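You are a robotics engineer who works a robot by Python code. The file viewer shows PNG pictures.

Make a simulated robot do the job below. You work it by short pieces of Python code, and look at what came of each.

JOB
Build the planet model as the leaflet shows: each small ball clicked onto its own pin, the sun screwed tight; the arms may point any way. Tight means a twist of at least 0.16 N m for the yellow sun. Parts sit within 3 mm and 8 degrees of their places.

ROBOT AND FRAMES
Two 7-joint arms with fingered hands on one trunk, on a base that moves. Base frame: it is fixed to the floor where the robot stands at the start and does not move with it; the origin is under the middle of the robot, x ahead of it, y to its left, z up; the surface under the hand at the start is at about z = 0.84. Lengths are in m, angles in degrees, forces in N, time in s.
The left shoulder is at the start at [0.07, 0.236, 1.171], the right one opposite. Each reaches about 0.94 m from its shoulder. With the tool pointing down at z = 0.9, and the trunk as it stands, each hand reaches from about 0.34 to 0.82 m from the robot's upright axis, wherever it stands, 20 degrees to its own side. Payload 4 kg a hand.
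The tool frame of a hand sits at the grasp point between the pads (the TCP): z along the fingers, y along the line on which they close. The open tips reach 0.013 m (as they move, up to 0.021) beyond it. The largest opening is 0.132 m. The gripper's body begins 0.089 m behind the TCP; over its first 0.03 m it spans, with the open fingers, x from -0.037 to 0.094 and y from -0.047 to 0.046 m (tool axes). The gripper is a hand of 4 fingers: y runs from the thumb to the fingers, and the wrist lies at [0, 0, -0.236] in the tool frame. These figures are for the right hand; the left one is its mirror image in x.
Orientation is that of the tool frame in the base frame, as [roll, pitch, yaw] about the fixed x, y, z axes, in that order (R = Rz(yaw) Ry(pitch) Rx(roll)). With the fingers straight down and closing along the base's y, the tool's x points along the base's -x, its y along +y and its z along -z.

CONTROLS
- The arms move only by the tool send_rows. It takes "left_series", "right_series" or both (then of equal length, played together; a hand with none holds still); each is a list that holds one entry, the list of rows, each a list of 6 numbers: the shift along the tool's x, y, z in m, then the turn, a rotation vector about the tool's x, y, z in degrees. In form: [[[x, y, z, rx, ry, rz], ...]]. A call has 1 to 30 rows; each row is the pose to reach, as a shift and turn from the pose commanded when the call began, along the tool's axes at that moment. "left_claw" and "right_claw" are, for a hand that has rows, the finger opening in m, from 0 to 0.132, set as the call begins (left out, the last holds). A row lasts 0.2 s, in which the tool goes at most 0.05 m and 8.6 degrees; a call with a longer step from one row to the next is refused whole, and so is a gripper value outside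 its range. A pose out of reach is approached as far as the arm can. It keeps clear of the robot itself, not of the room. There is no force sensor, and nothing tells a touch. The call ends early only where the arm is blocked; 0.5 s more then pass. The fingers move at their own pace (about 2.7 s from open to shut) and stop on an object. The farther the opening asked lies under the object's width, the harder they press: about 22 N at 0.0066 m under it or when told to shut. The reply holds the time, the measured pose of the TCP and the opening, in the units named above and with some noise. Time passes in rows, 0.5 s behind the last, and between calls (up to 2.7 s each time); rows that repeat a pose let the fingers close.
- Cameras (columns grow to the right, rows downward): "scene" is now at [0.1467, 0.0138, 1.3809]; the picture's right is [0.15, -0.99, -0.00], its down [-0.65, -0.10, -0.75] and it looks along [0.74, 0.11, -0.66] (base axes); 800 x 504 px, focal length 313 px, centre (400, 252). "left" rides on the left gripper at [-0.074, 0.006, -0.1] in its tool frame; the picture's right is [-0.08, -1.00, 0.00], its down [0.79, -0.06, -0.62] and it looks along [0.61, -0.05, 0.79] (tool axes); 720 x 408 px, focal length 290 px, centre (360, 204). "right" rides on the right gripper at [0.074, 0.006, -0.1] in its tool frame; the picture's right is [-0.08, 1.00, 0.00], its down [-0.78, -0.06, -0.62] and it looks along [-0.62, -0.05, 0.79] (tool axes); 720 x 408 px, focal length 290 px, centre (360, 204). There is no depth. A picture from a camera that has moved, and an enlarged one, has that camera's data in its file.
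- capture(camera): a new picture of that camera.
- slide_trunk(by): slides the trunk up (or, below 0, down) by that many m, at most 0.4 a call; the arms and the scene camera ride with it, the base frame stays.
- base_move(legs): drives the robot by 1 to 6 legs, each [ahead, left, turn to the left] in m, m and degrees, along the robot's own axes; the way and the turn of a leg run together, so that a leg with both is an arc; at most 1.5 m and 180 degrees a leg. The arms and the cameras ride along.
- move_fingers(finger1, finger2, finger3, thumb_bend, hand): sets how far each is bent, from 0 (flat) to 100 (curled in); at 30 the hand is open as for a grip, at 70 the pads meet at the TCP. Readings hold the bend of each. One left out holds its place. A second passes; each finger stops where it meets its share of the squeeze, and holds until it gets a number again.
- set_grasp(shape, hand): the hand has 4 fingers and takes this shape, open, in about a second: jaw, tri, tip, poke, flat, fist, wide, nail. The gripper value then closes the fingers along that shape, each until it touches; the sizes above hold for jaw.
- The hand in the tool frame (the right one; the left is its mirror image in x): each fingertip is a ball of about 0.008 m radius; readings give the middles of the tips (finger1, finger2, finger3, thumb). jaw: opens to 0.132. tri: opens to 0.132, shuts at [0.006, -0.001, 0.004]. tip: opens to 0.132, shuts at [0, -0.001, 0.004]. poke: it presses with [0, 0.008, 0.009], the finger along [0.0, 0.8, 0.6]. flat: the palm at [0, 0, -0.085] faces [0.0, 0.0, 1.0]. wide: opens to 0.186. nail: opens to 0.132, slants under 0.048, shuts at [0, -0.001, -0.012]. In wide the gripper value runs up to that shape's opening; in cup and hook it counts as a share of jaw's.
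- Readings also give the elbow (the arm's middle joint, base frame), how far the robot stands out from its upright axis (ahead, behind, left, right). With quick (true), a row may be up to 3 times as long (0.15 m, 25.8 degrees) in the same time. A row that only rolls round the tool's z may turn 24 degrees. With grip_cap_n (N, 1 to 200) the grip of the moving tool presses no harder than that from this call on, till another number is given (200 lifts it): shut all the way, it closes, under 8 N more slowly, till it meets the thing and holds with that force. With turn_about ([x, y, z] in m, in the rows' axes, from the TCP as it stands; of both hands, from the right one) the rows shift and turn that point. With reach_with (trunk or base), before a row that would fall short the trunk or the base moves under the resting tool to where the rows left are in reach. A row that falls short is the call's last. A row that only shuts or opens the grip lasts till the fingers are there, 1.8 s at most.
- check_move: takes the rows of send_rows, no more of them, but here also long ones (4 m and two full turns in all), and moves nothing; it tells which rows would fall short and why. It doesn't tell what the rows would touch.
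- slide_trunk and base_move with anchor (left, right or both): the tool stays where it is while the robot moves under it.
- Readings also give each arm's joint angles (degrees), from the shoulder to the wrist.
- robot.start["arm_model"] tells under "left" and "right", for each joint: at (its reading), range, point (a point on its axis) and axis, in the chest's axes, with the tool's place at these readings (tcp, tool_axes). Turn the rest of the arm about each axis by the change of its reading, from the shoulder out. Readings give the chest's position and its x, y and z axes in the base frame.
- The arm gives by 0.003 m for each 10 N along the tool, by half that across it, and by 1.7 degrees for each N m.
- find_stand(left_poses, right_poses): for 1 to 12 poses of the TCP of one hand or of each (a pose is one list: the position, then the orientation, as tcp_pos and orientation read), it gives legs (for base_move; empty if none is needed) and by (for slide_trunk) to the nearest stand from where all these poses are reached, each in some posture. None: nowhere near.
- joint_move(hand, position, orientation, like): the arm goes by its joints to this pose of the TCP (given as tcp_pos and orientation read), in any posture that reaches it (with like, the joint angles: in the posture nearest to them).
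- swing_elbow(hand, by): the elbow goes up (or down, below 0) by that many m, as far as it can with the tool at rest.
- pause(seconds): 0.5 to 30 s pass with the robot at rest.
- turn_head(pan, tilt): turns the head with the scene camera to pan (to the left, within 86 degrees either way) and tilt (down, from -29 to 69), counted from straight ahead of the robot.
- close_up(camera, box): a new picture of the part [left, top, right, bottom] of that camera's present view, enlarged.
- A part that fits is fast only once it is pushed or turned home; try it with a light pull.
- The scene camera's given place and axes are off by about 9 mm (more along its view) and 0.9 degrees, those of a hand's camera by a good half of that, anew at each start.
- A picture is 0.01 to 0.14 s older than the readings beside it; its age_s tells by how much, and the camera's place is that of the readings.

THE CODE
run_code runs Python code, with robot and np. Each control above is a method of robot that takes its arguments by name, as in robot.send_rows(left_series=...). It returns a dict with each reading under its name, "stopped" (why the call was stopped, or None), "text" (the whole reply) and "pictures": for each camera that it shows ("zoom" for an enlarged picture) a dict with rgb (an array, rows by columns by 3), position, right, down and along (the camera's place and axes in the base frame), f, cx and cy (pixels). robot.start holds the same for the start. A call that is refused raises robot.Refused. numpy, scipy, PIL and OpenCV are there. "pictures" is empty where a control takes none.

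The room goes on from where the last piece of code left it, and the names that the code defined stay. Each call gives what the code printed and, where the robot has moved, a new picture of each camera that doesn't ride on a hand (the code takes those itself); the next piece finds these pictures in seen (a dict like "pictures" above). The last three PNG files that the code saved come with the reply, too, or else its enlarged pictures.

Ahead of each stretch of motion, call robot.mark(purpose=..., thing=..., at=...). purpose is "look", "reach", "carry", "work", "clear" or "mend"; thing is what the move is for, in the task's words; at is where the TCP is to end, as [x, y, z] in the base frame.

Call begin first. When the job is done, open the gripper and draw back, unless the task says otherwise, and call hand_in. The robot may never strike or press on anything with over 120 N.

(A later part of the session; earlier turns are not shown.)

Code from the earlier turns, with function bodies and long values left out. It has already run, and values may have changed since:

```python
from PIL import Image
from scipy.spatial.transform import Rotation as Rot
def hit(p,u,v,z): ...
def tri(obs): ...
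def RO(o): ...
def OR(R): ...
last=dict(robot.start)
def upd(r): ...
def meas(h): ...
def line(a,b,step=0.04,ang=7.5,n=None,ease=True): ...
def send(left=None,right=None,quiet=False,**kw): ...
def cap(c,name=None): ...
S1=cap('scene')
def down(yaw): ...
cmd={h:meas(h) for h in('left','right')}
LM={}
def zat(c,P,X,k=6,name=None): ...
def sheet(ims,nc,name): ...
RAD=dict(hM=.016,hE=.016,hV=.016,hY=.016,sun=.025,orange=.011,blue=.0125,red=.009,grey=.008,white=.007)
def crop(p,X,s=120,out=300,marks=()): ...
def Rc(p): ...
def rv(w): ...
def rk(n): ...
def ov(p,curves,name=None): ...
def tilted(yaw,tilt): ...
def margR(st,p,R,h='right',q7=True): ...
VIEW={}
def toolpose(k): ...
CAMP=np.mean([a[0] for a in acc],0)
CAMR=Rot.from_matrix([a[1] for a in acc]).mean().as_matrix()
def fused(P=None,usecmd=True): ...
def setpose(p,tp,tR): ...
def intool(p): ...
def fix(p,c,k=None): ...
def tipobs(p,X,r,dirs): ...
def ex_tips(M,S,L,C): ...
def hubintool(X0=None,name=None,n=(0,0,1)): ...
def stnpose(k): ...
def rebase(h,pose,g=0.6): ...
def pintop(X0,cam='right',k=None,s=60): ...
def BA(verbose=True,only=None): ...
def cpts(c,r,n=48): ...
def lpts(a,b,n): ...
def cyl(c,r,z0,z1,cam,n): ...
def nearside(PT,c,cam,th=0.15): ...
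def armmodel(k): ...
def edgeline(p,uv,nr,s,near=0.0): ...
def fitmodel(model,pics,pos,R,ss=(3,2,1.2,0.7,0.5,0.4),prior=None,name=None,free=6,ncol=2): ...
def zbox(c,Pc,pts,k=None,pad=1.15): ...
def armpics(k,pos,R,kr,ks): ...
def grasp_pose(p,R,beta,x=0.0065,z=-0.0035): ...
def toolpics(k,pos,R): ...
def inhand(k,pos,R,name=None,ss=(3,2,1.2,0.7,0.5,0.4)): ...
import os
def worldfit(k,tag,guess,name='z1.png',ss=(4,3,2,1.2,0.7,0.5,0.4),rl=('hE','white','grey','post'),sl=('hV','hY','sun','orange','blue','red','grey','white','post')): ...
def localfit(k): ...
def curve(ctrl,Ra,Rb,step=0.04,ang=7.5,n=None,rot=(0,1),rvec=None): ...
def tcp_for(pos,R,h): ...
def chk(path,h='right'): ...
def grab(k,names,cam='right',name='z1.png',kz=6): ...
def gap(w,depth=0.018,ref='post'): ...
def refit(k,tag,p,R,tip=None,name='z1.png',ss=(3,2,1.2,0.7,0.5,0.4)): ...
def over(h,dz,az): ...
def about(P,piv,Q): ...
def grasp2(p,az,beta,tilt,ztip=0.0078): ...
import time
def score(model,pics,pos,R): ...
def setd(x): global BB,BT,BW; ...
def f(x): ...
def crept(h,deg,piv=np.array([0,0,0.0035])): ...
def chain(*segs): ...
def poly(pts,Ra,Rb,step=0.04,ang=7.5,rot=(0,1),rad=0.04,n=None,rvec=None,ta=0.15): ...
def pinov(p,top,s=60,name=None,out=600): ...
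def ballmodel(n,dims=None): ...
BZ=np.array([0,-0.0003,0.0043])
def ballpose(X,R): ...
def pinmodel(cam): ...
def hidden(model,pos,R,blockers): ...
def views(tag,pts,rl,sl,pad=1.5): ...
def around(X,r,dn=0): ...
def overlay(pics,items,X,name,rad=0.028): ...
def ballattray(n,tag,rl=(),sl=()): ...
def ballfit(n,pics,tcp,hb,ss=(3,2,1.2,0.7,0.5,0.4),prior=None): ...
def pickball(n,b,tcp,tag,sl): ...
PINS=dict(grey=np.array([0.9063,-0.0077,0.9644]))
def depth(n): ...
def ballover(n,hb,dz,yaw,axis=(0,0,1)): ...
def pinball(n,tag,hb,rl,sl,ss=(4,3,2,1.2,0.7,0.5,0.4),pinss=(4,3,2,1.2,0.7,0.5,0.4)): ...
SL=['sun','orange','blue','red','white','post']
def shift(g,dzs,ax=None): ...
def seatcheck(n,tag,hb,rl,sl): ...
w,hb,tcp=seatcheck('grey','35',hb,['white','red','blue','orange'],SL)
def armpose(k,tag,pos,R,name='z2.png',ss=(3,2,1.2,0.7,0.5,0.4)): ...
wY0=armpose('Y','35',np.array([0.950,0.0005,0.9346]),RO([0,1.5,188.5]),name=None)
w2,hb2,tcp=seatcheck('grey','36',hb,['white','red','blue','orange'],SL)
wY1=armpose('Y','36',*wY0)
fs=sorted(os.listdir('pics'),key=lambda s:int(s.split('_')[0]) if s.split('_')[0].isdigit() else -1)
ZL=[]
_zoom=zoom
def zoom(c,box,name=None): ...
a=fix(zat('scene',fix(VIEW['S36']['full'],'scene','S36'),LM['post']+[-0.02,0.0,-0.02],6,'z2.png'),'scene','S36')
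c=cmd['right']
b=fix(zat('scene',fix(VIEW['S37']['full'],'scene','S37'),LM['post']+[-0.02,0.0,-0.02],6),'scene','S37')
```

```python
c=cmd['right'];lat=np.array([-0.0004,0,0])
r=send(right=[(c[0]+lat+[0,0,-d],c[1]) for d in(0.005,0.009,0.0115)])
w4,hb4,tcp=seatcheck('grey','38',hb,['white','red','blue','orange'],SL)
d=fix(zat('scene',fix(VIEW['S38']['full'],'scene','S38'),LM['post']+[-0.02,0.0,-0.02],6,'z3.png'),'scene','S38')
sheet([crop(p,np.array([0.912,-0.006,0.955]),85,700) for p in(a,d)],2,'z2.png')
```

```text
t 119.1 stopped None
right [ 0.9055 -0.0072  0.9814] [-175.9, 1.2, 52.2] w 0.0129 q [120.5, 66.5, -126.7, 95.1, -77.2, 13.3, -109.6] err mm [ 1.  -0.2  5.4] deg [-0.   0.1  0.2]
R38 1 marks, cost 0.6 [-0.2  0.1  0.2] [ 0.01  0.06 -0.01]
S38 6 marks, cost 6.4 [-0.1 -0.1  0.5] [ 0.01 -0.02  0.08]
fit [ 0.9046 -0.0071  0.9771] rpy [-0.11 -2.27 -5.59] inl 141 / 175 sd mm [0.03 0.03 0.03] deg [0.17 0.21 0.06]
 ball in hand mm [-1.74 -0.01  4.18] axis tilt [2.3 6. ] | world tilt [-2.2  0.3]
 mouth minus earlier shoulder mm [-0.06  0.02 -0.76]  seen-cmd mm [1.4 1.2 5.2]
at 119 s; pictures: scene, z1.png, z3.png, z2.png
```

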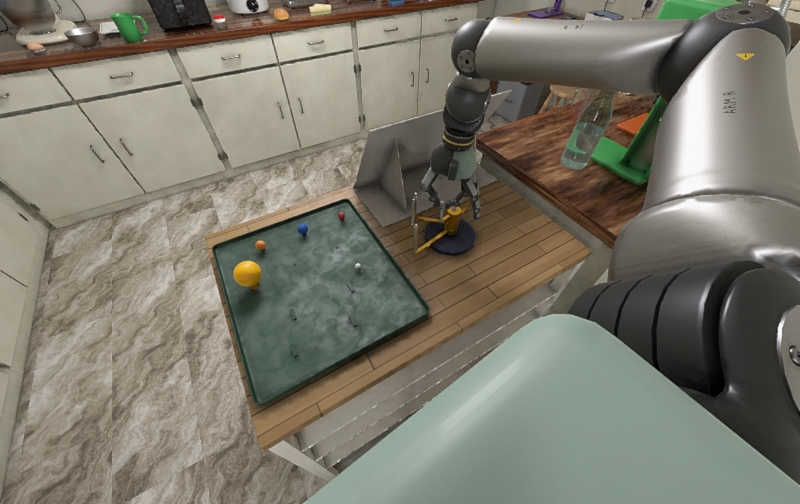

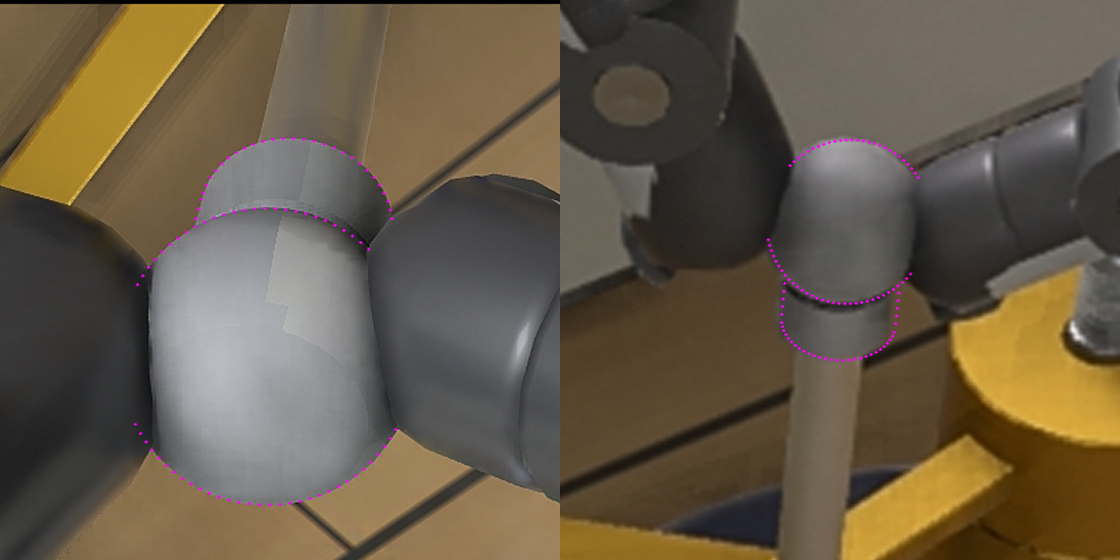

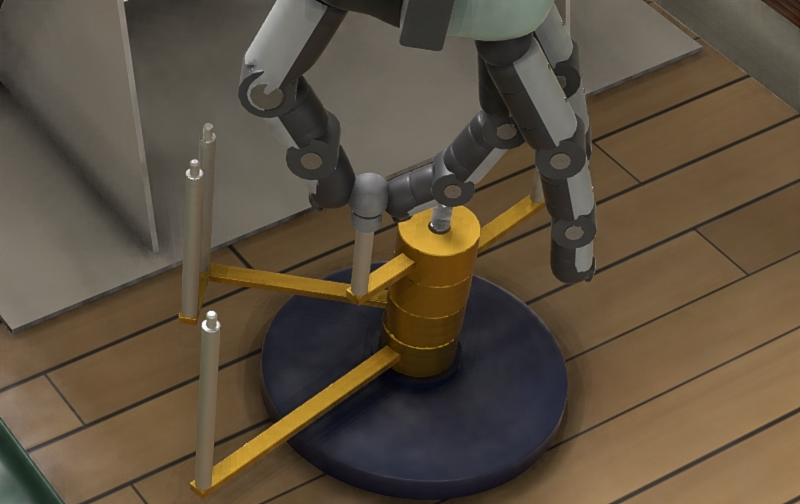

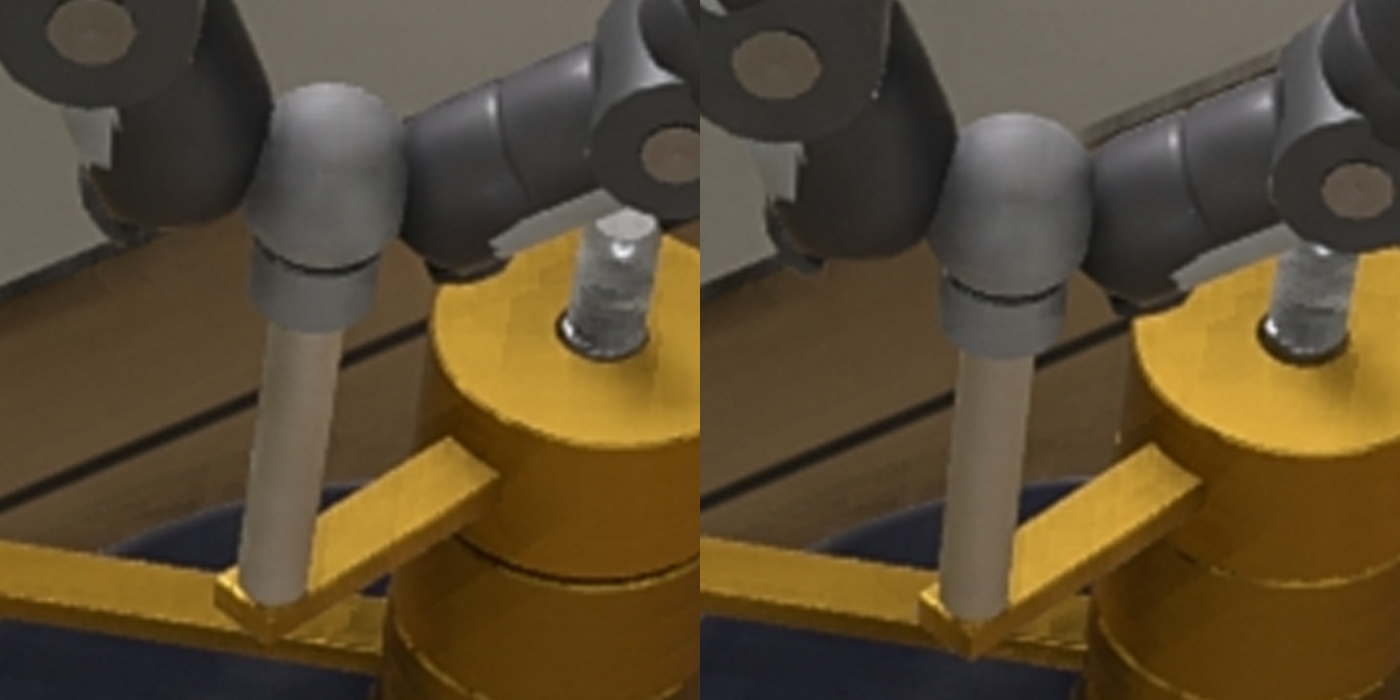

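```python
S38=fix(VIEW['S38']['full'],'scene','S38')
print('gusset feet',hit(S38,408,212,0.842),hit(S38,476,185,0.842),'top',tri([(S38,396,141),(fix(S1,'scene','S1'),381,152)]))
def handspheres(w,shape='tip'):
    y=w/2;S=[((.08,.006,-.108),.025),((.05,0,-.12),.016),((0,0,-.125),.05),((0,0,-.19),.045),((0,0,-.236),.055),((-.04,0,-.105),.022)]
    k=max(0,1-w/0.16)
    S+=[((0,-y-.01,.004),.0105),((0,-y-.01-.016*k,-.016),.013),((0,-y-.012-.032*k,-.045),.014),((0,-.03,-.085),.015)]
    for x in((0,) if shape=='tip' else(-.023,0,.023)):
        S+=[((x,y+.008,.005),.009),((x,y+.008+.016*k,-.012),.011),((x,y+.01+.03*k,-.04),.012),((x,.035,-.085),.012)]
    if shape=='tip':
        for x in(-.023,.023):S+=[((x,.077,.004),.009),((x,.103,-.012),.009),((x,.092,-.003),.009),((x,.075,-.025),.011),((x,.066,-.048),.012),((x,.04,-.085),.012)]
    return np.array([s[0] for s in S]),np.array([s[1] for s in S])
def leafpts():
    P=[(x,.31-.153*s,.84+.268*s) for x in np.arange(.805,1.231,.01) for s in np.linspace(0,1,30)]
    for x in(.866,1.15):P+=[(x,.125+.075*s,.84+.2*s) for s in np.linspace(0,1,25)]
    return np.array(P)
LEAF=leafpts();ONTRAY=['sun','orange','blue','red','white'];ONPIN={'grey':None}
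def pol(r,az,z): return np.array([LM['post'][0]+r*np.cos(np.radians(az)),LM['post'][1]+r*np.sin(np.radians(az)),z])
PINS.update(orange=pol(.07,13,.9640),blue=pol(.1,137,.9615),white=pol(.104,153,.9660),red=pol(.133,192,.9595))
def clearance(path,w,shape='tip',skip=(),start=None,extra=()):
    C,rr=handspheres(w,shape);ob={'leaflet':(LEAF,0.002)}
    for n in ONTRAY: ob[n]=(LM[n][None],RAD[n])
    for n,p in PINS.items():
        ob['pin '+n]=(p+np.outer(np.arange(-.06,.005,.005),[0,0,1]),.0035)
        if n in ONPIN: ob[n]=((p+[0,0,depth(n)])[None],RAD[n])
    ob['post']=(LM['post']+np.outer(np.arange(-.08,0,.005),[0,0,1]),.004)
    for n,X,r_ in extra: ob[n]=(np.atleast_2d(X),r_)
    P=[start or cmd['right']]+list(path);out={}
    for i,(a,b) in enumerate(zip(P,P[1:])):
        for p,R in line(a,b,n=4,ease=False):
            X=p+R.apply(C)
            for n,(Q,r_) in ob.items():
                if n in skip:continue
                D=np.linalg.norm(X[:,None]-Q[None],axis=2)-rr[:,None]-r_;d=D.min()
                if d<out.get(n,(9,))[0]:out[n]=(d,i,int(D.min(1).argmin()))
    print('clear mm (row, sphere):',{n:(round(v[0]*1e3),v[1],v[2]) for n,v in sorted(out.items(),key=lambda kv:kv[1][0])[:5]});return min(v[0] for v in out.values())
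def lean(yaw,az,deg): return Rot.from_rotvec(np.radians(deg)*np.array([-np.sin(np.radians(az)),np.cos(np.radians(az)),0]))*down(yaw)
Ro=lean(58,256,12.5);print('wrist offset',Ro.apply([0,0,-.236]))
G=ballpose(LM['orange']+[0,0,0.001],Ro);c=cmd['right'];c1=(c[0]+[0,0,0.005],c[1])
path=poly([c1[0],np.r_[c1[0][:2],1.03],[0.76,0.0,1.02],G[0]+[0,0,0.09],G[0]],c[1],G[1],rot=(0.17,0.85),step=0.042)
chk(path);clearance(path,0.043,skip=('grey','pin grey'),start=c1)
for t in([.023,.077,.004],[-.023,.077,.004],[-.023,.103,-.012]):print(G[0]+G[1].apply(t))
```

```text
gusset feet [0.9006 0.1371 0.842 ] [1.1519 0.1408 0.842 ] top (array([0.8787, 0.1678, 1.0549]), [array([-0. ,  0.4]), array([-0.1, -0.4])])
wrist offset [-0.0124 -0.0496  0.2304]
17 rows: every row is in reach
clear mm (row, sphere): {'orange': (9, 16, 10), 'blue': (16, 16, 22), 'pin white': (30, 0, 6), 'post': (33, 0, 10), 'sun': (36, 16, 5)}
[0.5784 0.1684 0.8652]
[0.5543 0.1304 0.8557]
[0.5755 0.1135 0.8696]
at 119 s; pictures: scene
```

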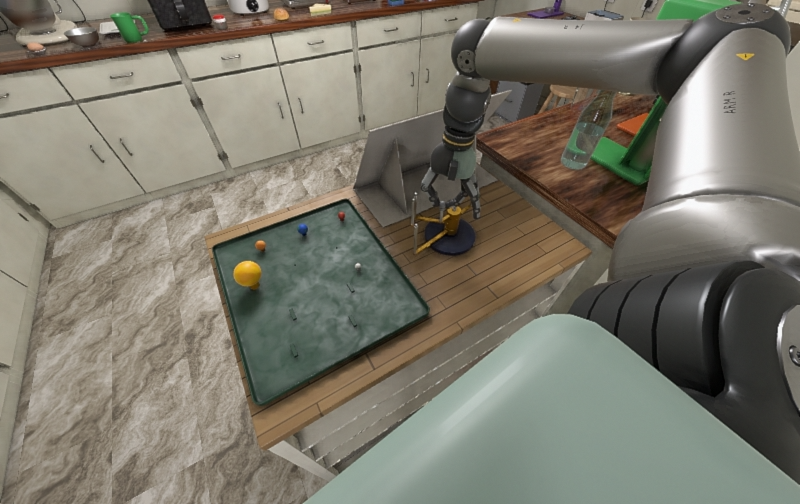

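```python
LEAF[:]=LEAF
robot.mark(purpose='clear',thing='grey ball',at=list(map(float,np.r_[c1[0][:2],1.02])))
send(right=[c1],quiet=True);rebase('right',fused(None,False),0.5);c1=cmd['right']
send(right=[c1],right_claw=0.040,quiet=True)
path=poly([c1[0],np.r_[c1[0][:2],1.03],[0.76,0.0,1.02],G[0]+[0,0,0.09],G[0]],c1[1],G[1],rot=(0.17,0.85),step=0.042)
robot.mark(purpose='reach',thing='orange ball',at=list(map(float,G[0])))
r=send(right=path)
SL=['sun','orange','blue','red','white']
b,tcp=ballattray('orange','39',rl=['sun'],sl=SL);cap('right','r.png')
zat('scene',fix(VIEW['S39']['full'],'scene','S39'),LM['post']+[-0.02,0.0,-0.02],6,'z2.png');
```

```text
t 125.5 stopped None
right [0.4963 0.1907 0.8679] [-176.4, -11.9, 57.7] w 0.0427 q [87.7, -12.9, -136.8, 22.6, -59.8, 28.9, -93.0] err mm [-4.4  1.8 -1.6] deg [-0.1 -0.3  0. ]
R39 1 marks, cost 0.8 [-0.2  0.5 -0. ] [0. 0. 0.]
S39 2 marks, cost 0.3 [-0.1  0.1  0. ] [0.03 0.02 0.05]
orange in tool mm [-0.24  4.96  3.24] fit 120
at 125 s; pictures: scene, z1.png, r.png, z2.png
```

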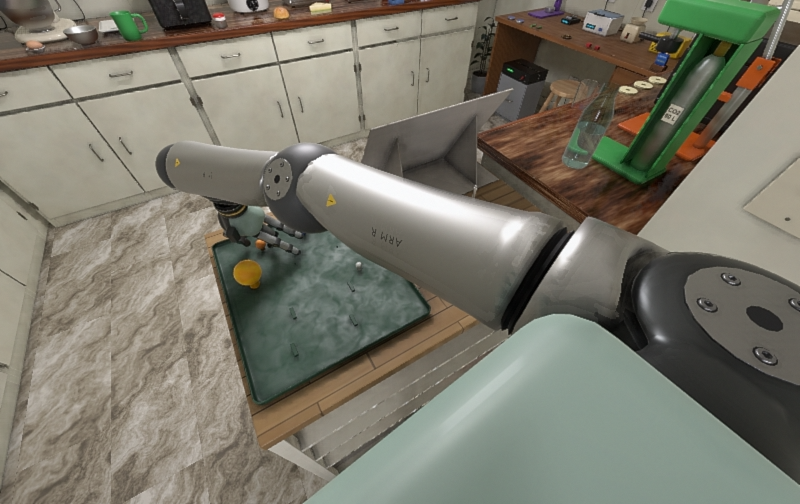

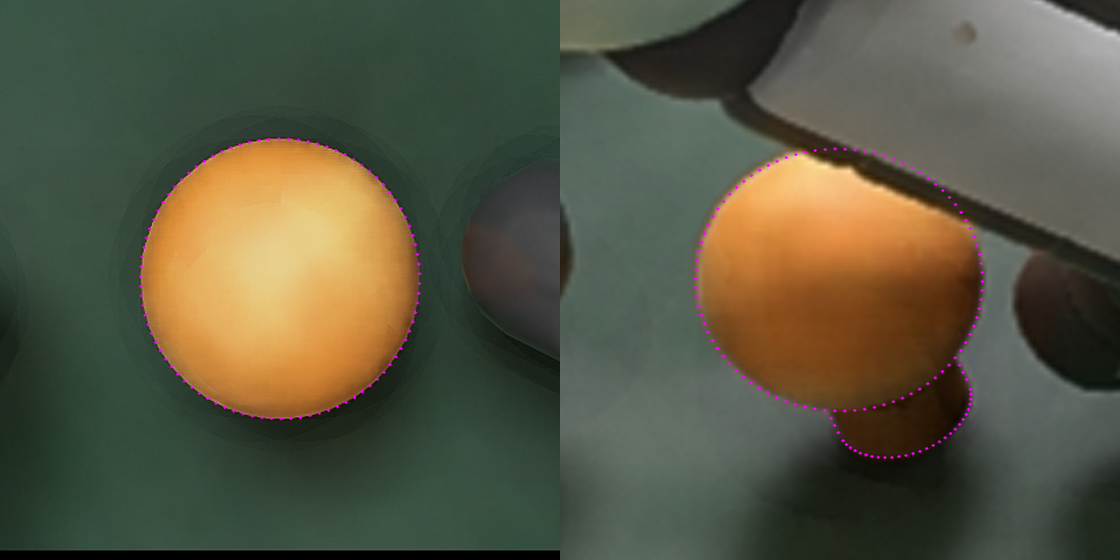

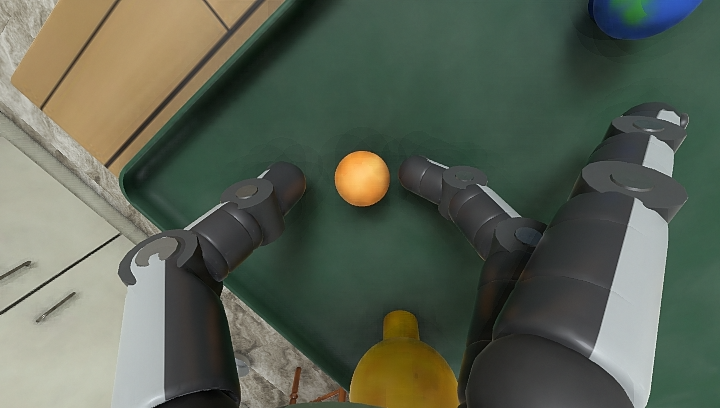

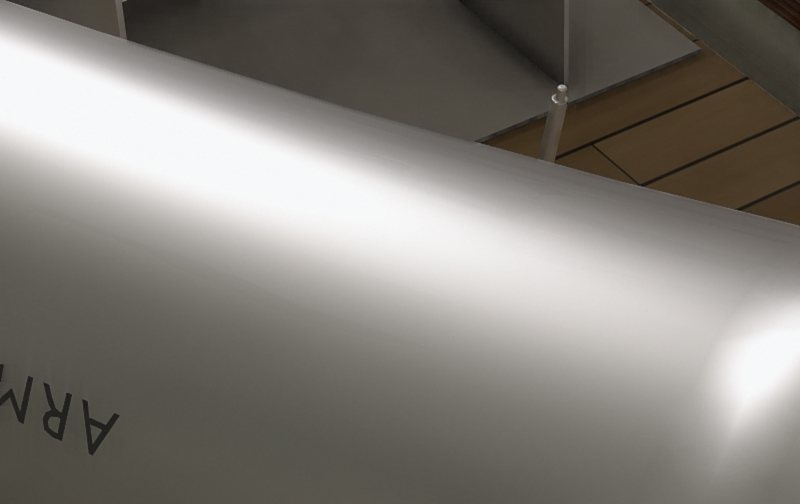

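```python
def centre(n,b,tcp,tag,sl,rl=()):
    rebase('right',tcp,0.8);c=cmd['right'];send(right=line(c,(c[0]+c[1].apply(b-BZ),c[1]),n=1),quiet=True)
    return ballattray(n,tag,rl=rl,sl=sl)
def closeon(n,tag,sl,rl=()):
    r=send(right=[cmd['right']],right_claw=0.0);print(r['right_fingertips'],r['right_bend'])
    pics=views(tag,around(LM[n],RAD[n]+.008,.004),list(rl),[s for s in sl if s!=n]);tcp=stnpose('R'+tag)
    w,h,m=ballfit(n,pics,tcp,(BZ,tcp[1].inv()));overlay(pics,[(m,*w)],w[0],'z1.png');return w,h,tcp
b,tcp=centre('orange',b,tcp,'40',SL,['sun'])
if np.abs(b-BZ).max()<0.0012: w,hb,tcp=closeon('orange','41',SL,['sun'])
```

```text
R40 2 marks, cost 2.1 [-0.1  0.9 -0.2] [ 0.02 -0.    0.03]
S40 4 marks, cost 0.4 [-0.   0.2 -0. ] [0.03 0.01 0.05]
orange in tool mm [-0.36 -4.17  5.  ] fit 120
at 127 s; pictures: scene, z1.png
```

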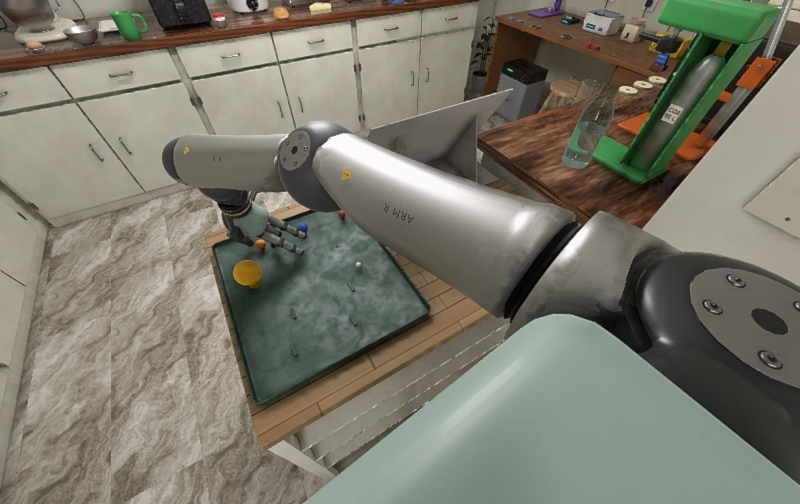

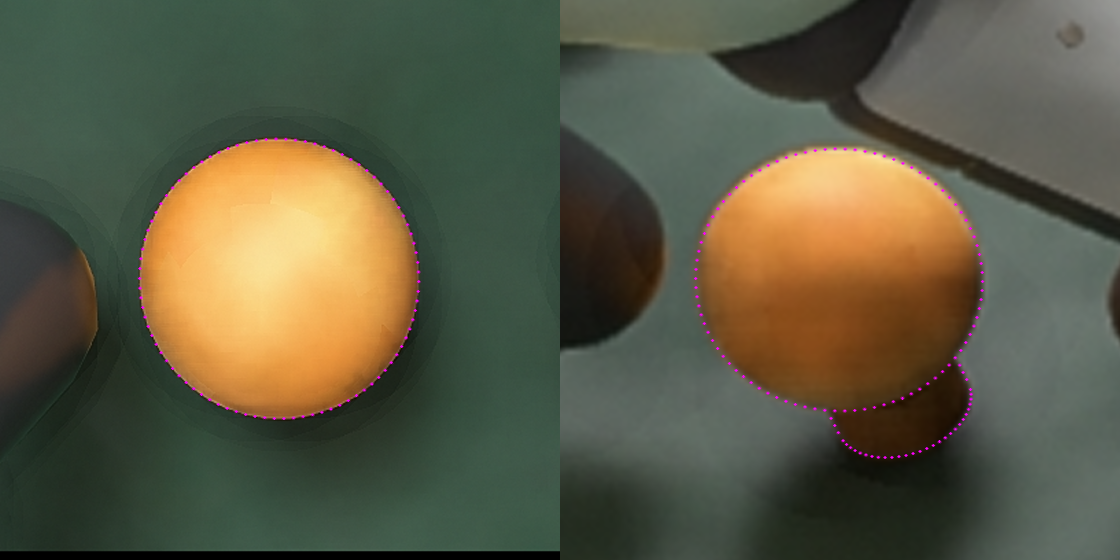

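```python
def fresh():
    r=robot.check_move(right_series=[[[0,0,0,0,0,0]]]);P=cap('right');Rt=Rc(P)@CAMR.T
    print(r['text'].split('\n')[-1]);print('cmd tips',np.round([cmd['right'][0]+cmd['right'][1].apply(f) for f in last['right_fingertips']],4).tolist());print('camera says tcp',P['position']-Rt@CAMP,'last reading',meas('right')[0],'cmd',cmd['right'][0],robot.capture(camera='right')['taken'],last['t'])
fresh()
b,tcp=ballattray('orange','40',rl=['sun'],sl=SL)
```

```text
right fingertips at the last pose, as now bent (base frame): [[0.603, 0.15, 0.878], [0.529, 0.172, 0.863], [0.579, 0.111, 0.869], [0.48, 0.202, 0.869]]
cmd tips [[0.5987, 0.1525, 0.8782], [0.5262, 0.1748, 0.8627], [0.5756, 0.1138, 0.8697], [0.4752, 0.2044, 0.8679]]
camera says tcp [0.5049 0.1879 0.8686] last reading [0.5037 0.1842 0.8699] cmd [0.5015 0.1882 0.8688]  126.9
R40 2 marks, cost 2.1 [-0.1  0.9 -0.2] [ 0.02 -0.    0.03]
S40 4 marks, cost 0.4 [-0.   0.2 -0. ] [0.03 0.01 0.05]
orange in tool mm [-0.36 -4.17  5.  ] fit 120
at 127 s; pictures: scene, z1.png
```

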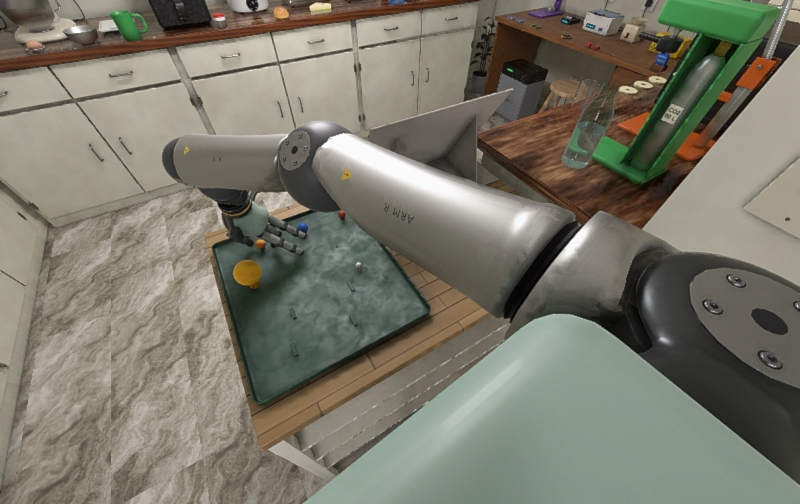

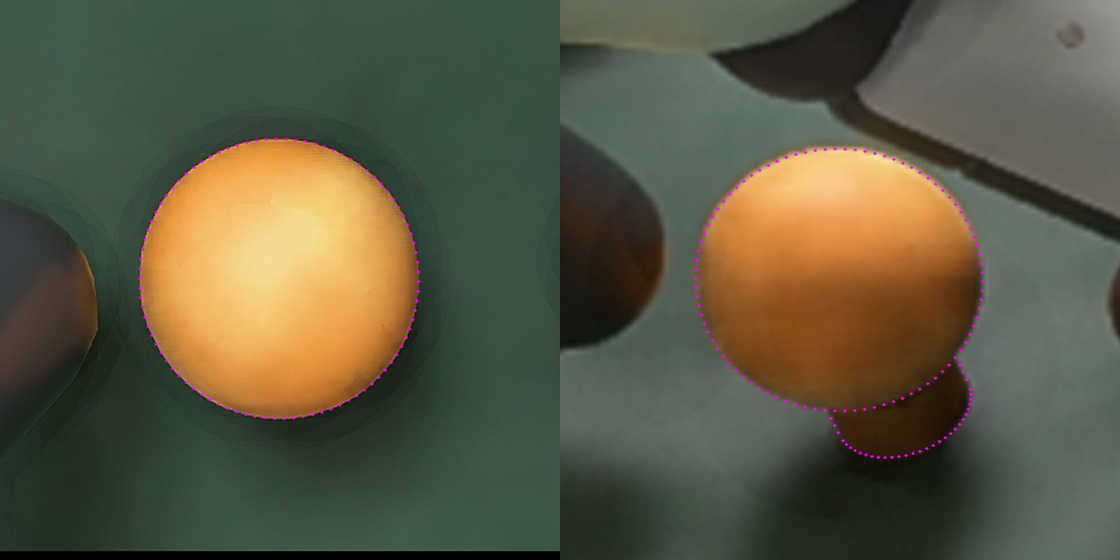

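```python
import re,json
def tipsat(row,h='right'):
    t=robot.check_move(**{h+'_series':[[list(map(float,row))]]})['text'];return np.array(json.loads(t.split('(base frame): ')[-1].split('\n')[0]))
def truecmd(h='right',ori=True):
    p,R=cmd[h];rng=np.random.default_rng(1)
    if ori:
        b=tipsat([0,0,0,0,0,0],h).mean(0);M=np.array([(tipsat([*(1.5*e),0,0,0],h).mean(0)-b)/1.5 for e in np.eye(3)]).T;U,_,Vt=np.linalg.svd(M);R=Rot.from_matrix(U@Vt)
    acc=[]
    for rvv in([0,0,0],[180,0,0],[0,180,0],[0,0,180]):
        d=rng.uniform(-.0005,.0005,3);acc.append(tipsat([*d,*rvv],h).mean(0)-R.apply(d))
    p2=np.mean(acc,0);print('true cmd minus tracked mm',np.round((p2-p)*1e3,1),'deg',np.round((R*cmd[h][1].inv()).as_rotvec(degrees=True),2));cmd[h]=(p2,R);return cmd[h]
t0=time.time();truecmd();print(time.time()-t0,'seen-cmd',(tcp[0]-cmd['right'][0])*1e3,(tcp[1]*cmd['right'][1].inv()).as_rotvec(degrees=True))
```

```text
true cmd minus tracked mm [ 3.8 -2.7  0.6] deg [ 0.25  0.19 -0.  ]
5.989532709121704 seen-cmd [-1.2056  1.4282 -0.3865] [-0.1477 -0.2478 -0.0131]
at 127 s; pictures: scene
```

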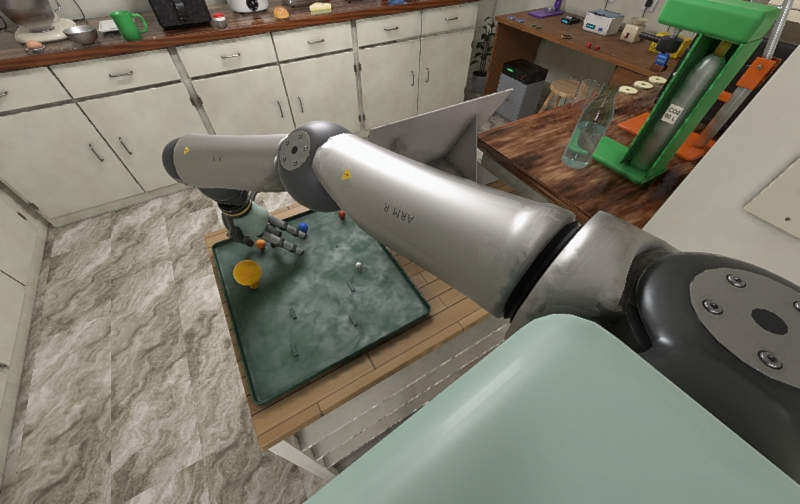

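```python
def centre(n,b,tcp,tag,sl,rl=(),gain=1.0,claw=None):
    c=cmd['right'];kw={} if claw is None else dict(right_claw=claw)
    send(right=[(c[0]+c[1].apply(b-BZ)*gain,c[1])],quiet=True,**kw)
    return ballattray(n,tag,rl=rl,sl=sl)
b,tcp=centre('orange',b,tcp,'41',SL,['sun'],gain=0.9);print('seen-cmd',(tcp[0]-cmd['right'][0])*1e3)
if np.abs(b-BZ).max()<0.0014: w,hb,tcp=closeon('orange','42',SL,['sun'])
```

```text
R41 2 marks, cost 2.5 [ 0.   1.2 -0.2] [ 0.01 -0.    0.02]
S41 3 marks, cost 0.8 [-0.   0.2 -0. ] [0.02 0.01 0.06]
orange in tool mm [ 0.3  -0.76  4.36] fit 120
seen-cmd [-1.3652  1.1171 -0.4845]
t 129.4 stopped None
right [0.5008 0.1859 0.8695] [-175.9, -12.0, 57.8] w 0.0192 q [89.4, -8.9, -130.2, 29.3, -61.0, 22.1, -93.6] err mm [-1.5 -1.3  0.5] deg [0.  0.1 0.2]
[[0.023, 0.0906, -0.0027], [0.001, 0.0161, 0.0035], [-0.0227, 0.0926, -0.0043], [0.0001, -0.0177, 0.0026]] [13.0, 66.0, 12.0, 64.0]
R42 1 marks, cost 2.3 [-0.2  0.7 -0.7] [ 0.02 -0.01 -0.02]
S42 3 marks, cost 0.5 [-0.   0.1 -0. ] [0.03 0.01 0.06]
fit [0.5008 0.1888 0.8658] rpy [-0.45 -1.12  0.  ] inl 146 / 156 sd mm [0.03 0.02 0.05] deg [0.48 0.28 0.06]
 ball in hand mm [ 0.26 -0.21  2.5 ] axis tilt [-11.7   5.2] | world tilt [-1.1  0.5]
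at 129 s; pictures: scene, z1.png
```

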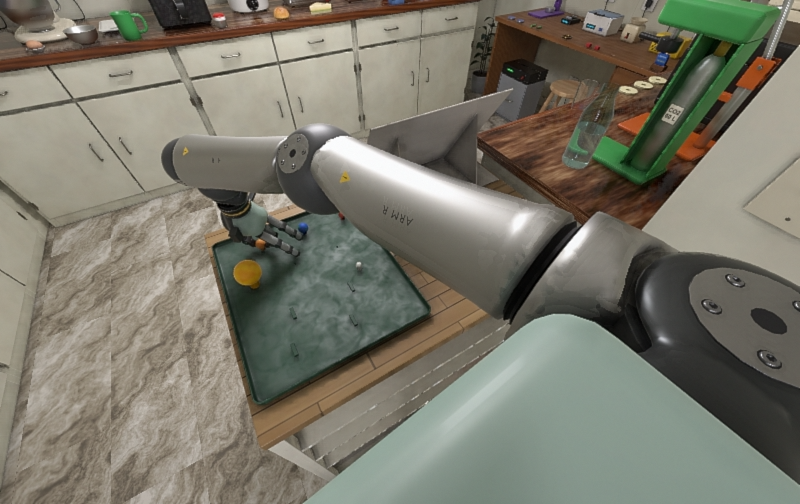

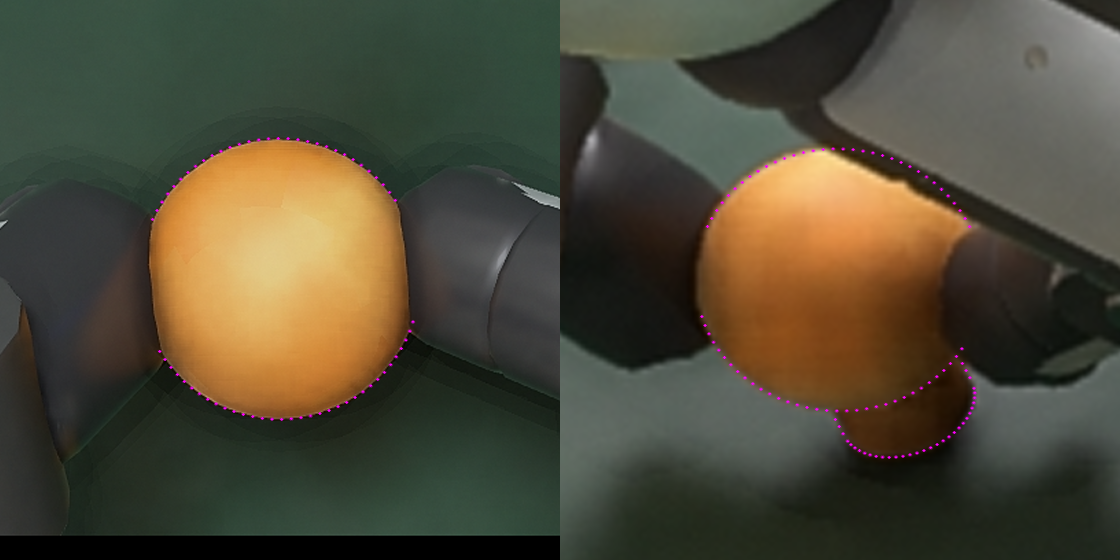

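```python
ONTRAY.remove('orange');c=cmd['right']
Hv=ballover('orange',hb,0.012,Rot.from_euler('z',-8,degrees=True)*c[1]);print(Hv[0],OR(Hv[1]))
path=poly([c[0],c[0]+[0,0,0.08],[0.76,0.0,1.03],np.r_[Hv[0][:2],1.03],Hv[0]],c[1],Hv[1],rot=(0.15,0.9),rad=0.04,step=0.042)
SL=['sun','blue','red','white']
if chk(path) and clearance(path,0.018,skip=('pin orange',))>0.008:
    robot.mark(purpose='carry',thing='orange ball',at=list(map(float,Hv[0]-[0,0,0.012])))
    r=send(right=path);print(r['right_fingertips'])
    w,hb,tcp,g,ax,pics=pinball('orange','43',hb,['white','red','blue'],SL)
```

```text
[1.0186 0.0148 0.9969] [-174.71    -11.8081   49.3979]
19 rows: every row is in reach
clear mm (row, sphere): {'blue': (17, 0, 22), 'grey': (29, 13, 10), 'sun': (36, 0, 5), 'pin red': (47, 10, 14), 'pin grey': (48, 13, 10)}
t 134.4 stopped None
right [1.018  0.0158 0.9984] [-174.8, -11.9, 49.4] w 0.0192 q [127.0, 76.2, -128.9, 90.9, -76.4, 0.6, -120.9] err mm [-0.6  1.   1.5] deg [ 0.  -0.1 -0. ]
[[0.0232, 0.0781, 0.0037], [0.001, 0.0161, 0.0035], [-0.0229, 0.0848, 0.0012], [0.0001, -0.0177, 0.0026]]
R43 2 marks, cost 1.2 [ 0.1  0.1 -0.1] [-0.   -0.1   0.03]
S43 4 marks, cost 0.8 [-0.  0.  0.] [0.04 0.02 0.06]
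fit [1.0178 0.0175 0.9949] rpy [-1.44  0.   -8.  ] inl 162 / 165 sd mm [0.02 0.02 0.04] deg [0.46 0.46 0.06]
 ball in hand mm [-0.05 -0.36  3.41] axis tilt [-13.    5.7] | world tilt [0.2 1.4]
fit [1.017  0.0157 0.9646] rpy [-0.93  0.5  -0.  ] inl 113 / 127 sd mm [0.04 0.05 0.06] deg [0.28 0.43 0.06]
 mouth minus shoulder mm [ 0.74  1.31 11.75]  pin tilt [0.5 0.9]  seen-cmd mm [-0.7  1.7  1.2]
at 134 s; pictures: scene, z1.png
```

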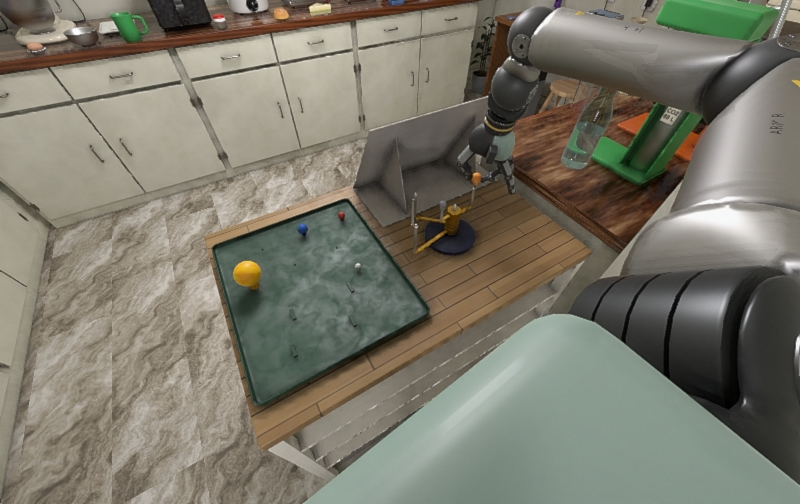

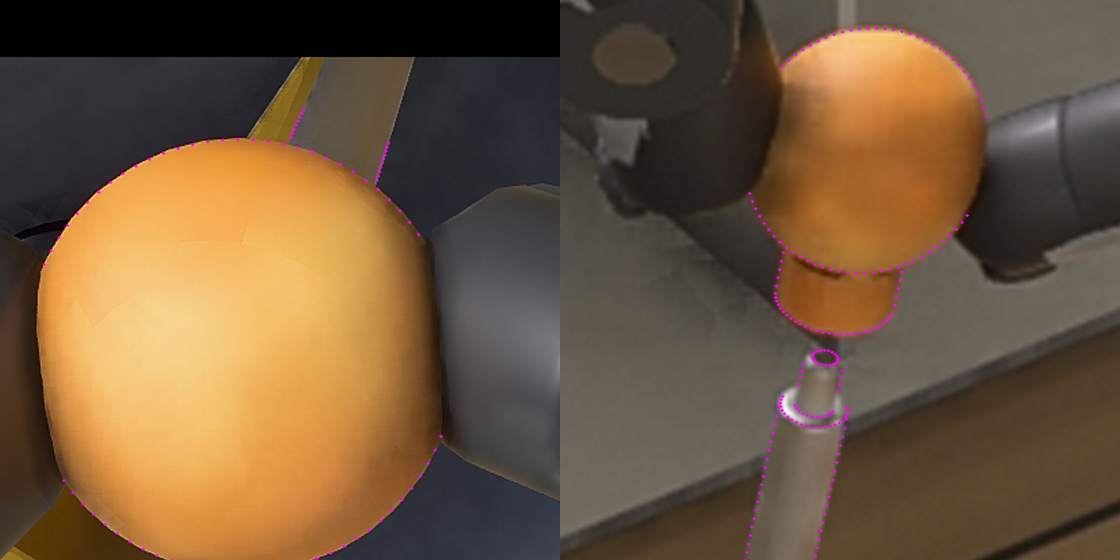

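```python
def rodmodel(hlen):
    """origin: middle of the shoulder; x along the arm's bar; the rod stands hlen high on the bar's end"""
    def m(cam):
        c=np.zeros(3);P,T=pinmodel(cam)
        E=[(P,T)]+cyl(c,.0035,-hlen+.001,-.023,cam,14)+[nearside(cpts([0,0,-hlen],.0035,28),c,cam,0.0)]
        return np.vstack([e[0] for e in E]),np.vstack([e[1] for e in E])
    return m
R43=fix(VIEW['R43']['full'],'right','R43');S43=fix(VIEW['S43']['full'],'scene','S43')
hl=0.048+0.0072
pts=around(PINS['orange'],.006)+around(PINS['orange']-[0,0,hl],.008)
pp=[zbox('right',R43,pts,'R43',1.2),zbox('scene',S43,pts+around(w[0],.013),'S43',1.1)]
bl=[(w[0],RAD['orange']+.0003)];pos,R=PINS['orange']+[.001,.001,-.001],RO([0,0,0])
pos,R=fitmodel(hidden(rodmodel(hl),pos,R,bl),pp,pos,R,ss=(3,2,1.2,.7,.5,.4),prior=[.005,.005,.003,.03,.03,.001],name='z1.png')
wV=armpose('V','43',np.array([0.9497,0.0011,0.9166]),RO([0,1,13]))
print('from arm',wV[0]+wV[1].apply([.07,0,.048]),'from rod',pos,'mouth',w[0]+w[1].apply([0,0,-depth('orange')]))
```

```text
fit [1.0174 0.0158 0.9639] rpy [ 0.45 -1.21 -0.  ] inl 162 / 211 sd mm [0.04 0.03 0.06] deg [0.06 0.07 0.06]
fit [ 0.9489 -0.0004  0.917 ] rpy [-0.44  0.09 13.03] inl 160 / 205 sd mm [0.04 0.04 0.05] deg [0.06 0.05 0.04]
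from arm [1.0171 0.0157 0.9649] from rod [1.0174 0.0158 0.9639] mouth [1.0177 0.017  0.9763]
at 134 s; pictures: z1.png, z2.png
```

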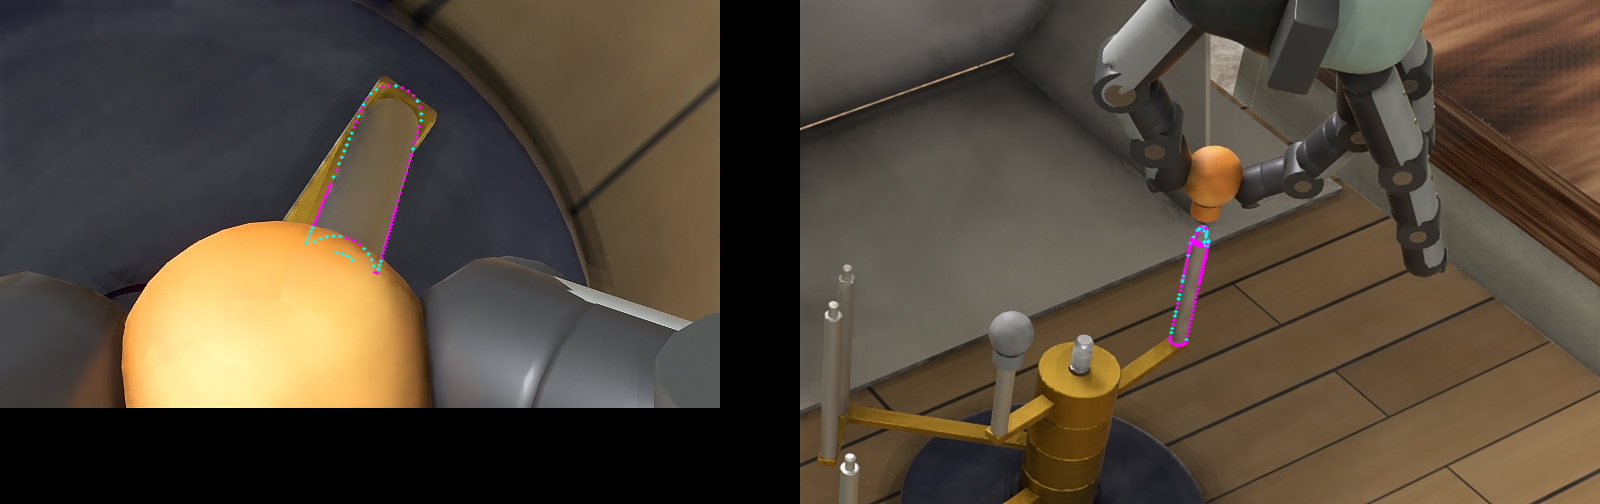

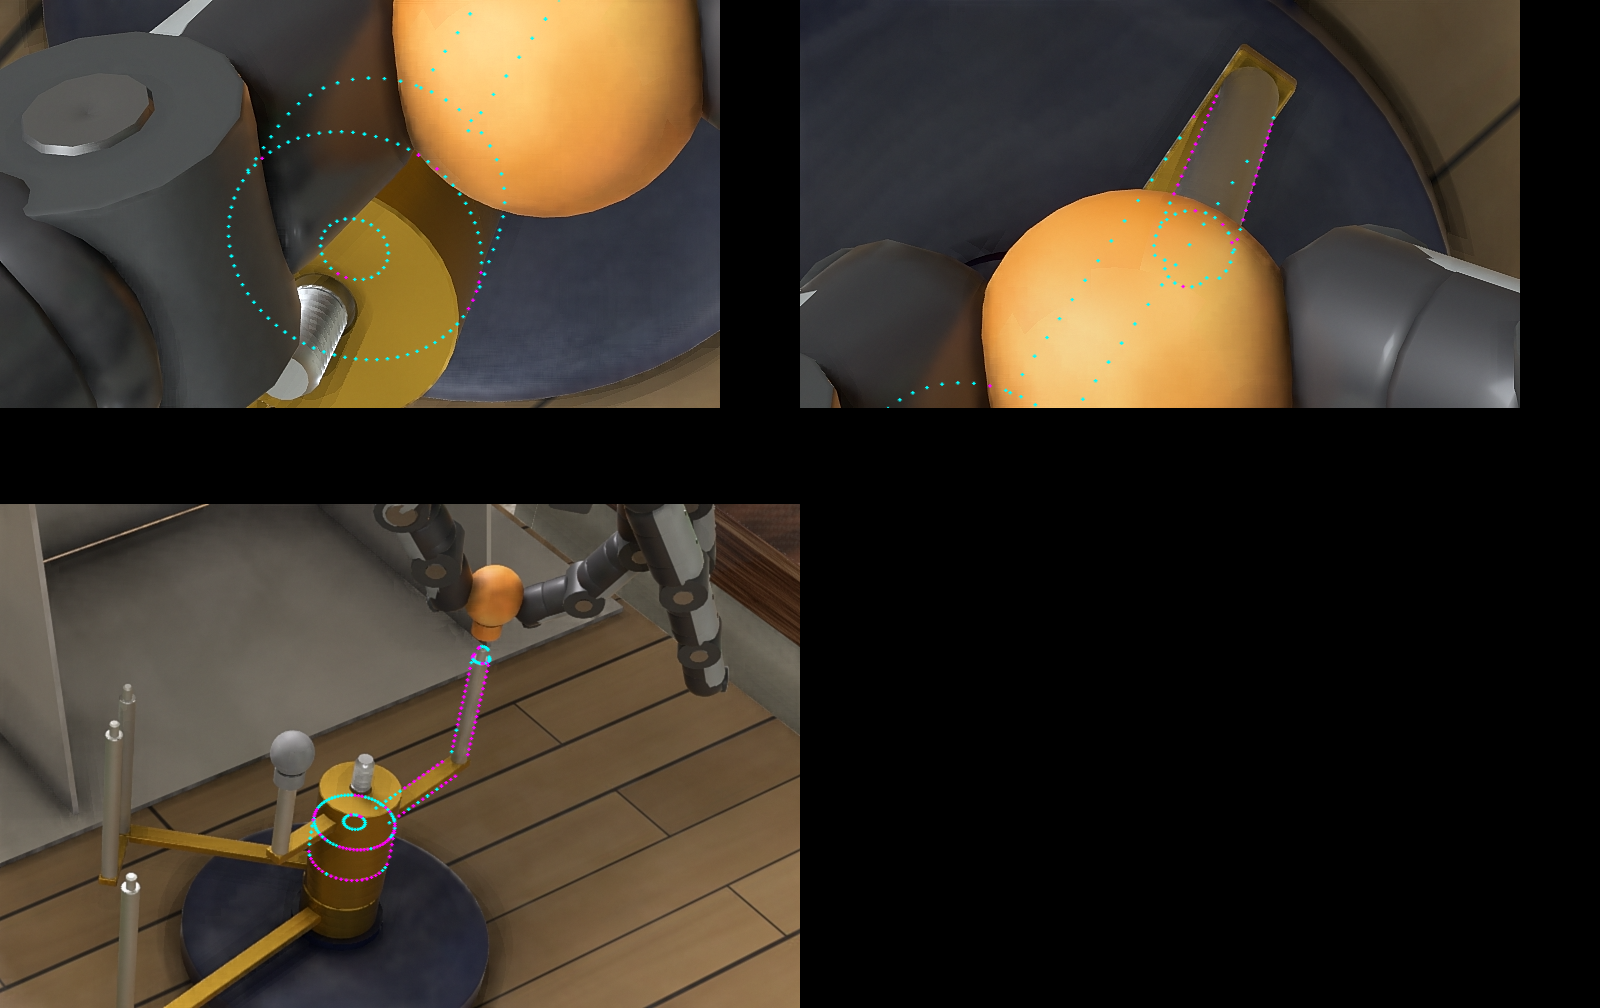

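```python
import inspect
print(cmd['right'][0],OR(cmd['right'][1]),meas('right')[0],hb[0],RAD)
```

```text
[1.0186 0.0148 0.9969] [-174.71    -11.8081   49.3979] [1.018  0.0158 0.9984] [-0.     -0.0004  0.0034] {'hM': np.float64(0.016808797816552375), 'hE': np.float64(0.016808797816552375), 'hV': np.float64(0.016808797816552375), 'hY': np.float64(0.016808797816552375), 'sun': np.float64(0.027929422995112155), 'orange': np.float64(0.011963039115850166), 'blue': np.float64(0.01343278977155266), 'red': np.float64(0.009920929988234052), 'grey': np.float64(0.008451168355613015), 'white': np.float64(0.007160704126551257), 'hub': np.float64(0.016839571922022827), 'post': 0.0028, 'collar': np.float64(0.020000092078083967)}
at 134 s; pictures: none, as the robot has not moved
```

```python
robot.mark(purpose='carry',thing='orange ball',at=[1.018,0.0135,0.985])
send(right=shift(g,[0.0095,0.0075]))
w,hb,tcp,g,ax,pics=pinball('orange','44',hb,[],SL);print(PINS['orange'])
```

```text
t 135.1 stopped None
right [1.0174 0.015  0.9932] [-174.8, -11.8, 49.3] w 0.0192 q [126.5, 76.4, -129.0, 91.2, -75.9, 0.3, -120.8] err mm [-0.4  1.5  0.5] deg [-0.1 -0.1 -0.1]
R44 0 marks, cost 0.0 [0. 0. 0.] [0. 0. 0.]
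S44 4 marks, cost 0.7 [-0.1  0.   0. ] [0.03 0.02 0.07]
fit [1.0177 0.0168 0.99  ] rpy [-0.78 -0.15 -8.13] inl 165 / 167 sd mm [0.02 0.02 0.04] deg [0.44 0.45 0.06]
 ball in hand mm [ 0.37 -0.31  2.79] axis tilt [-12.3   5.6] | world tilt [-0.   0.8]
fit [1.017  0.0157 0.964 ] rpy [-0.09  0.12 -0.  ] inl 75 / 82 sd mm [0.39 0.37 0.46] deg [1.01 1.11 0.06]
 mouth minus shoulder mm [0.68 0.85 7.47]  pin tilt [0.1 0.1]  seen-cmd mm [-0.3  2.2 -0.1]
[1.017  0.0157 0.964 ]
at 135 s; pictures: scene, z1.png
```

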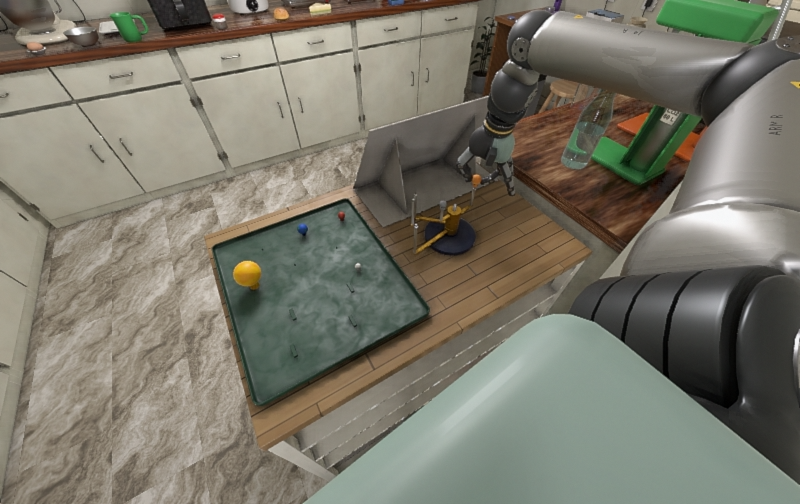

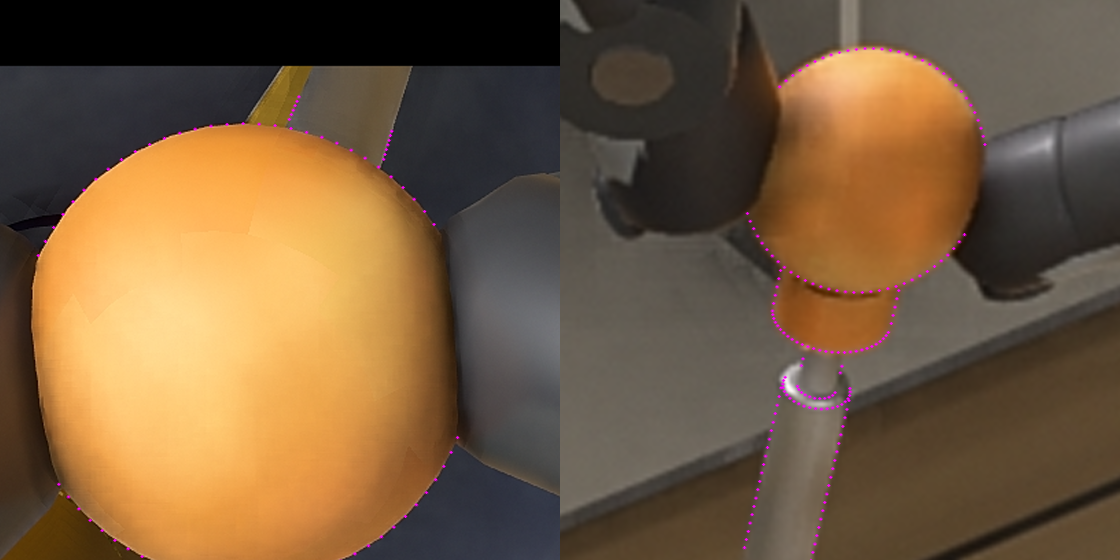

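```python
send(right=shift(g,[0.0068,0.005,0.003]))
w,hb,tcp,g,ax,pics=pinball('orange','45',hb,[],SL);print(PINS['orange'])
```

```text
t 136.2 stopped None
right [1.0162 0.0129 0.9871] [-174.8, -11.9, 49.3] w 0.0192 q [126.0, 76.8, -129.0, 91.7, -75.4, -0.1, -120.5] err mm [-1.   0.2 -1.1] deg [ 0.  -0.1 -0.1]
R45 0 marks, cost 0.0 [0. 0. 0.] [0. 0. 0.]
S45 4 marks, cost 0.8 [-0.1 -0.   0. ] [0.03 0.02 0.06]
fit [1.0167 0.0153 0.985 ] rpy [-0.73 -1.36 -8.12] inl 164 / 165 sd mm [0.02 0.02 0.04] deg [0.43 0.43 0.06]
 ball in hand mm [ 0.39 -0.25  2.78] axis tilt [-11.6   6.6] | world tilt [-1.2  0.9]
fit [1.0174 0.0154 0.9641] rpy [ 0.02  0.33 -0.  ] inl 53 / 53 sd mm [0.39 0.36 0.5 ] deg [1.02 1.16 0.06]
 mouth minus shoulder mm [-0.33 -0.33  2.38]  pin tilt [ 0.3 -0. ]  seen-cmd mm [-0.7  1.6 -0.6]
[1.0174 0.0154 0.9641]
at 136 s; pictures: scene, z1.png
```

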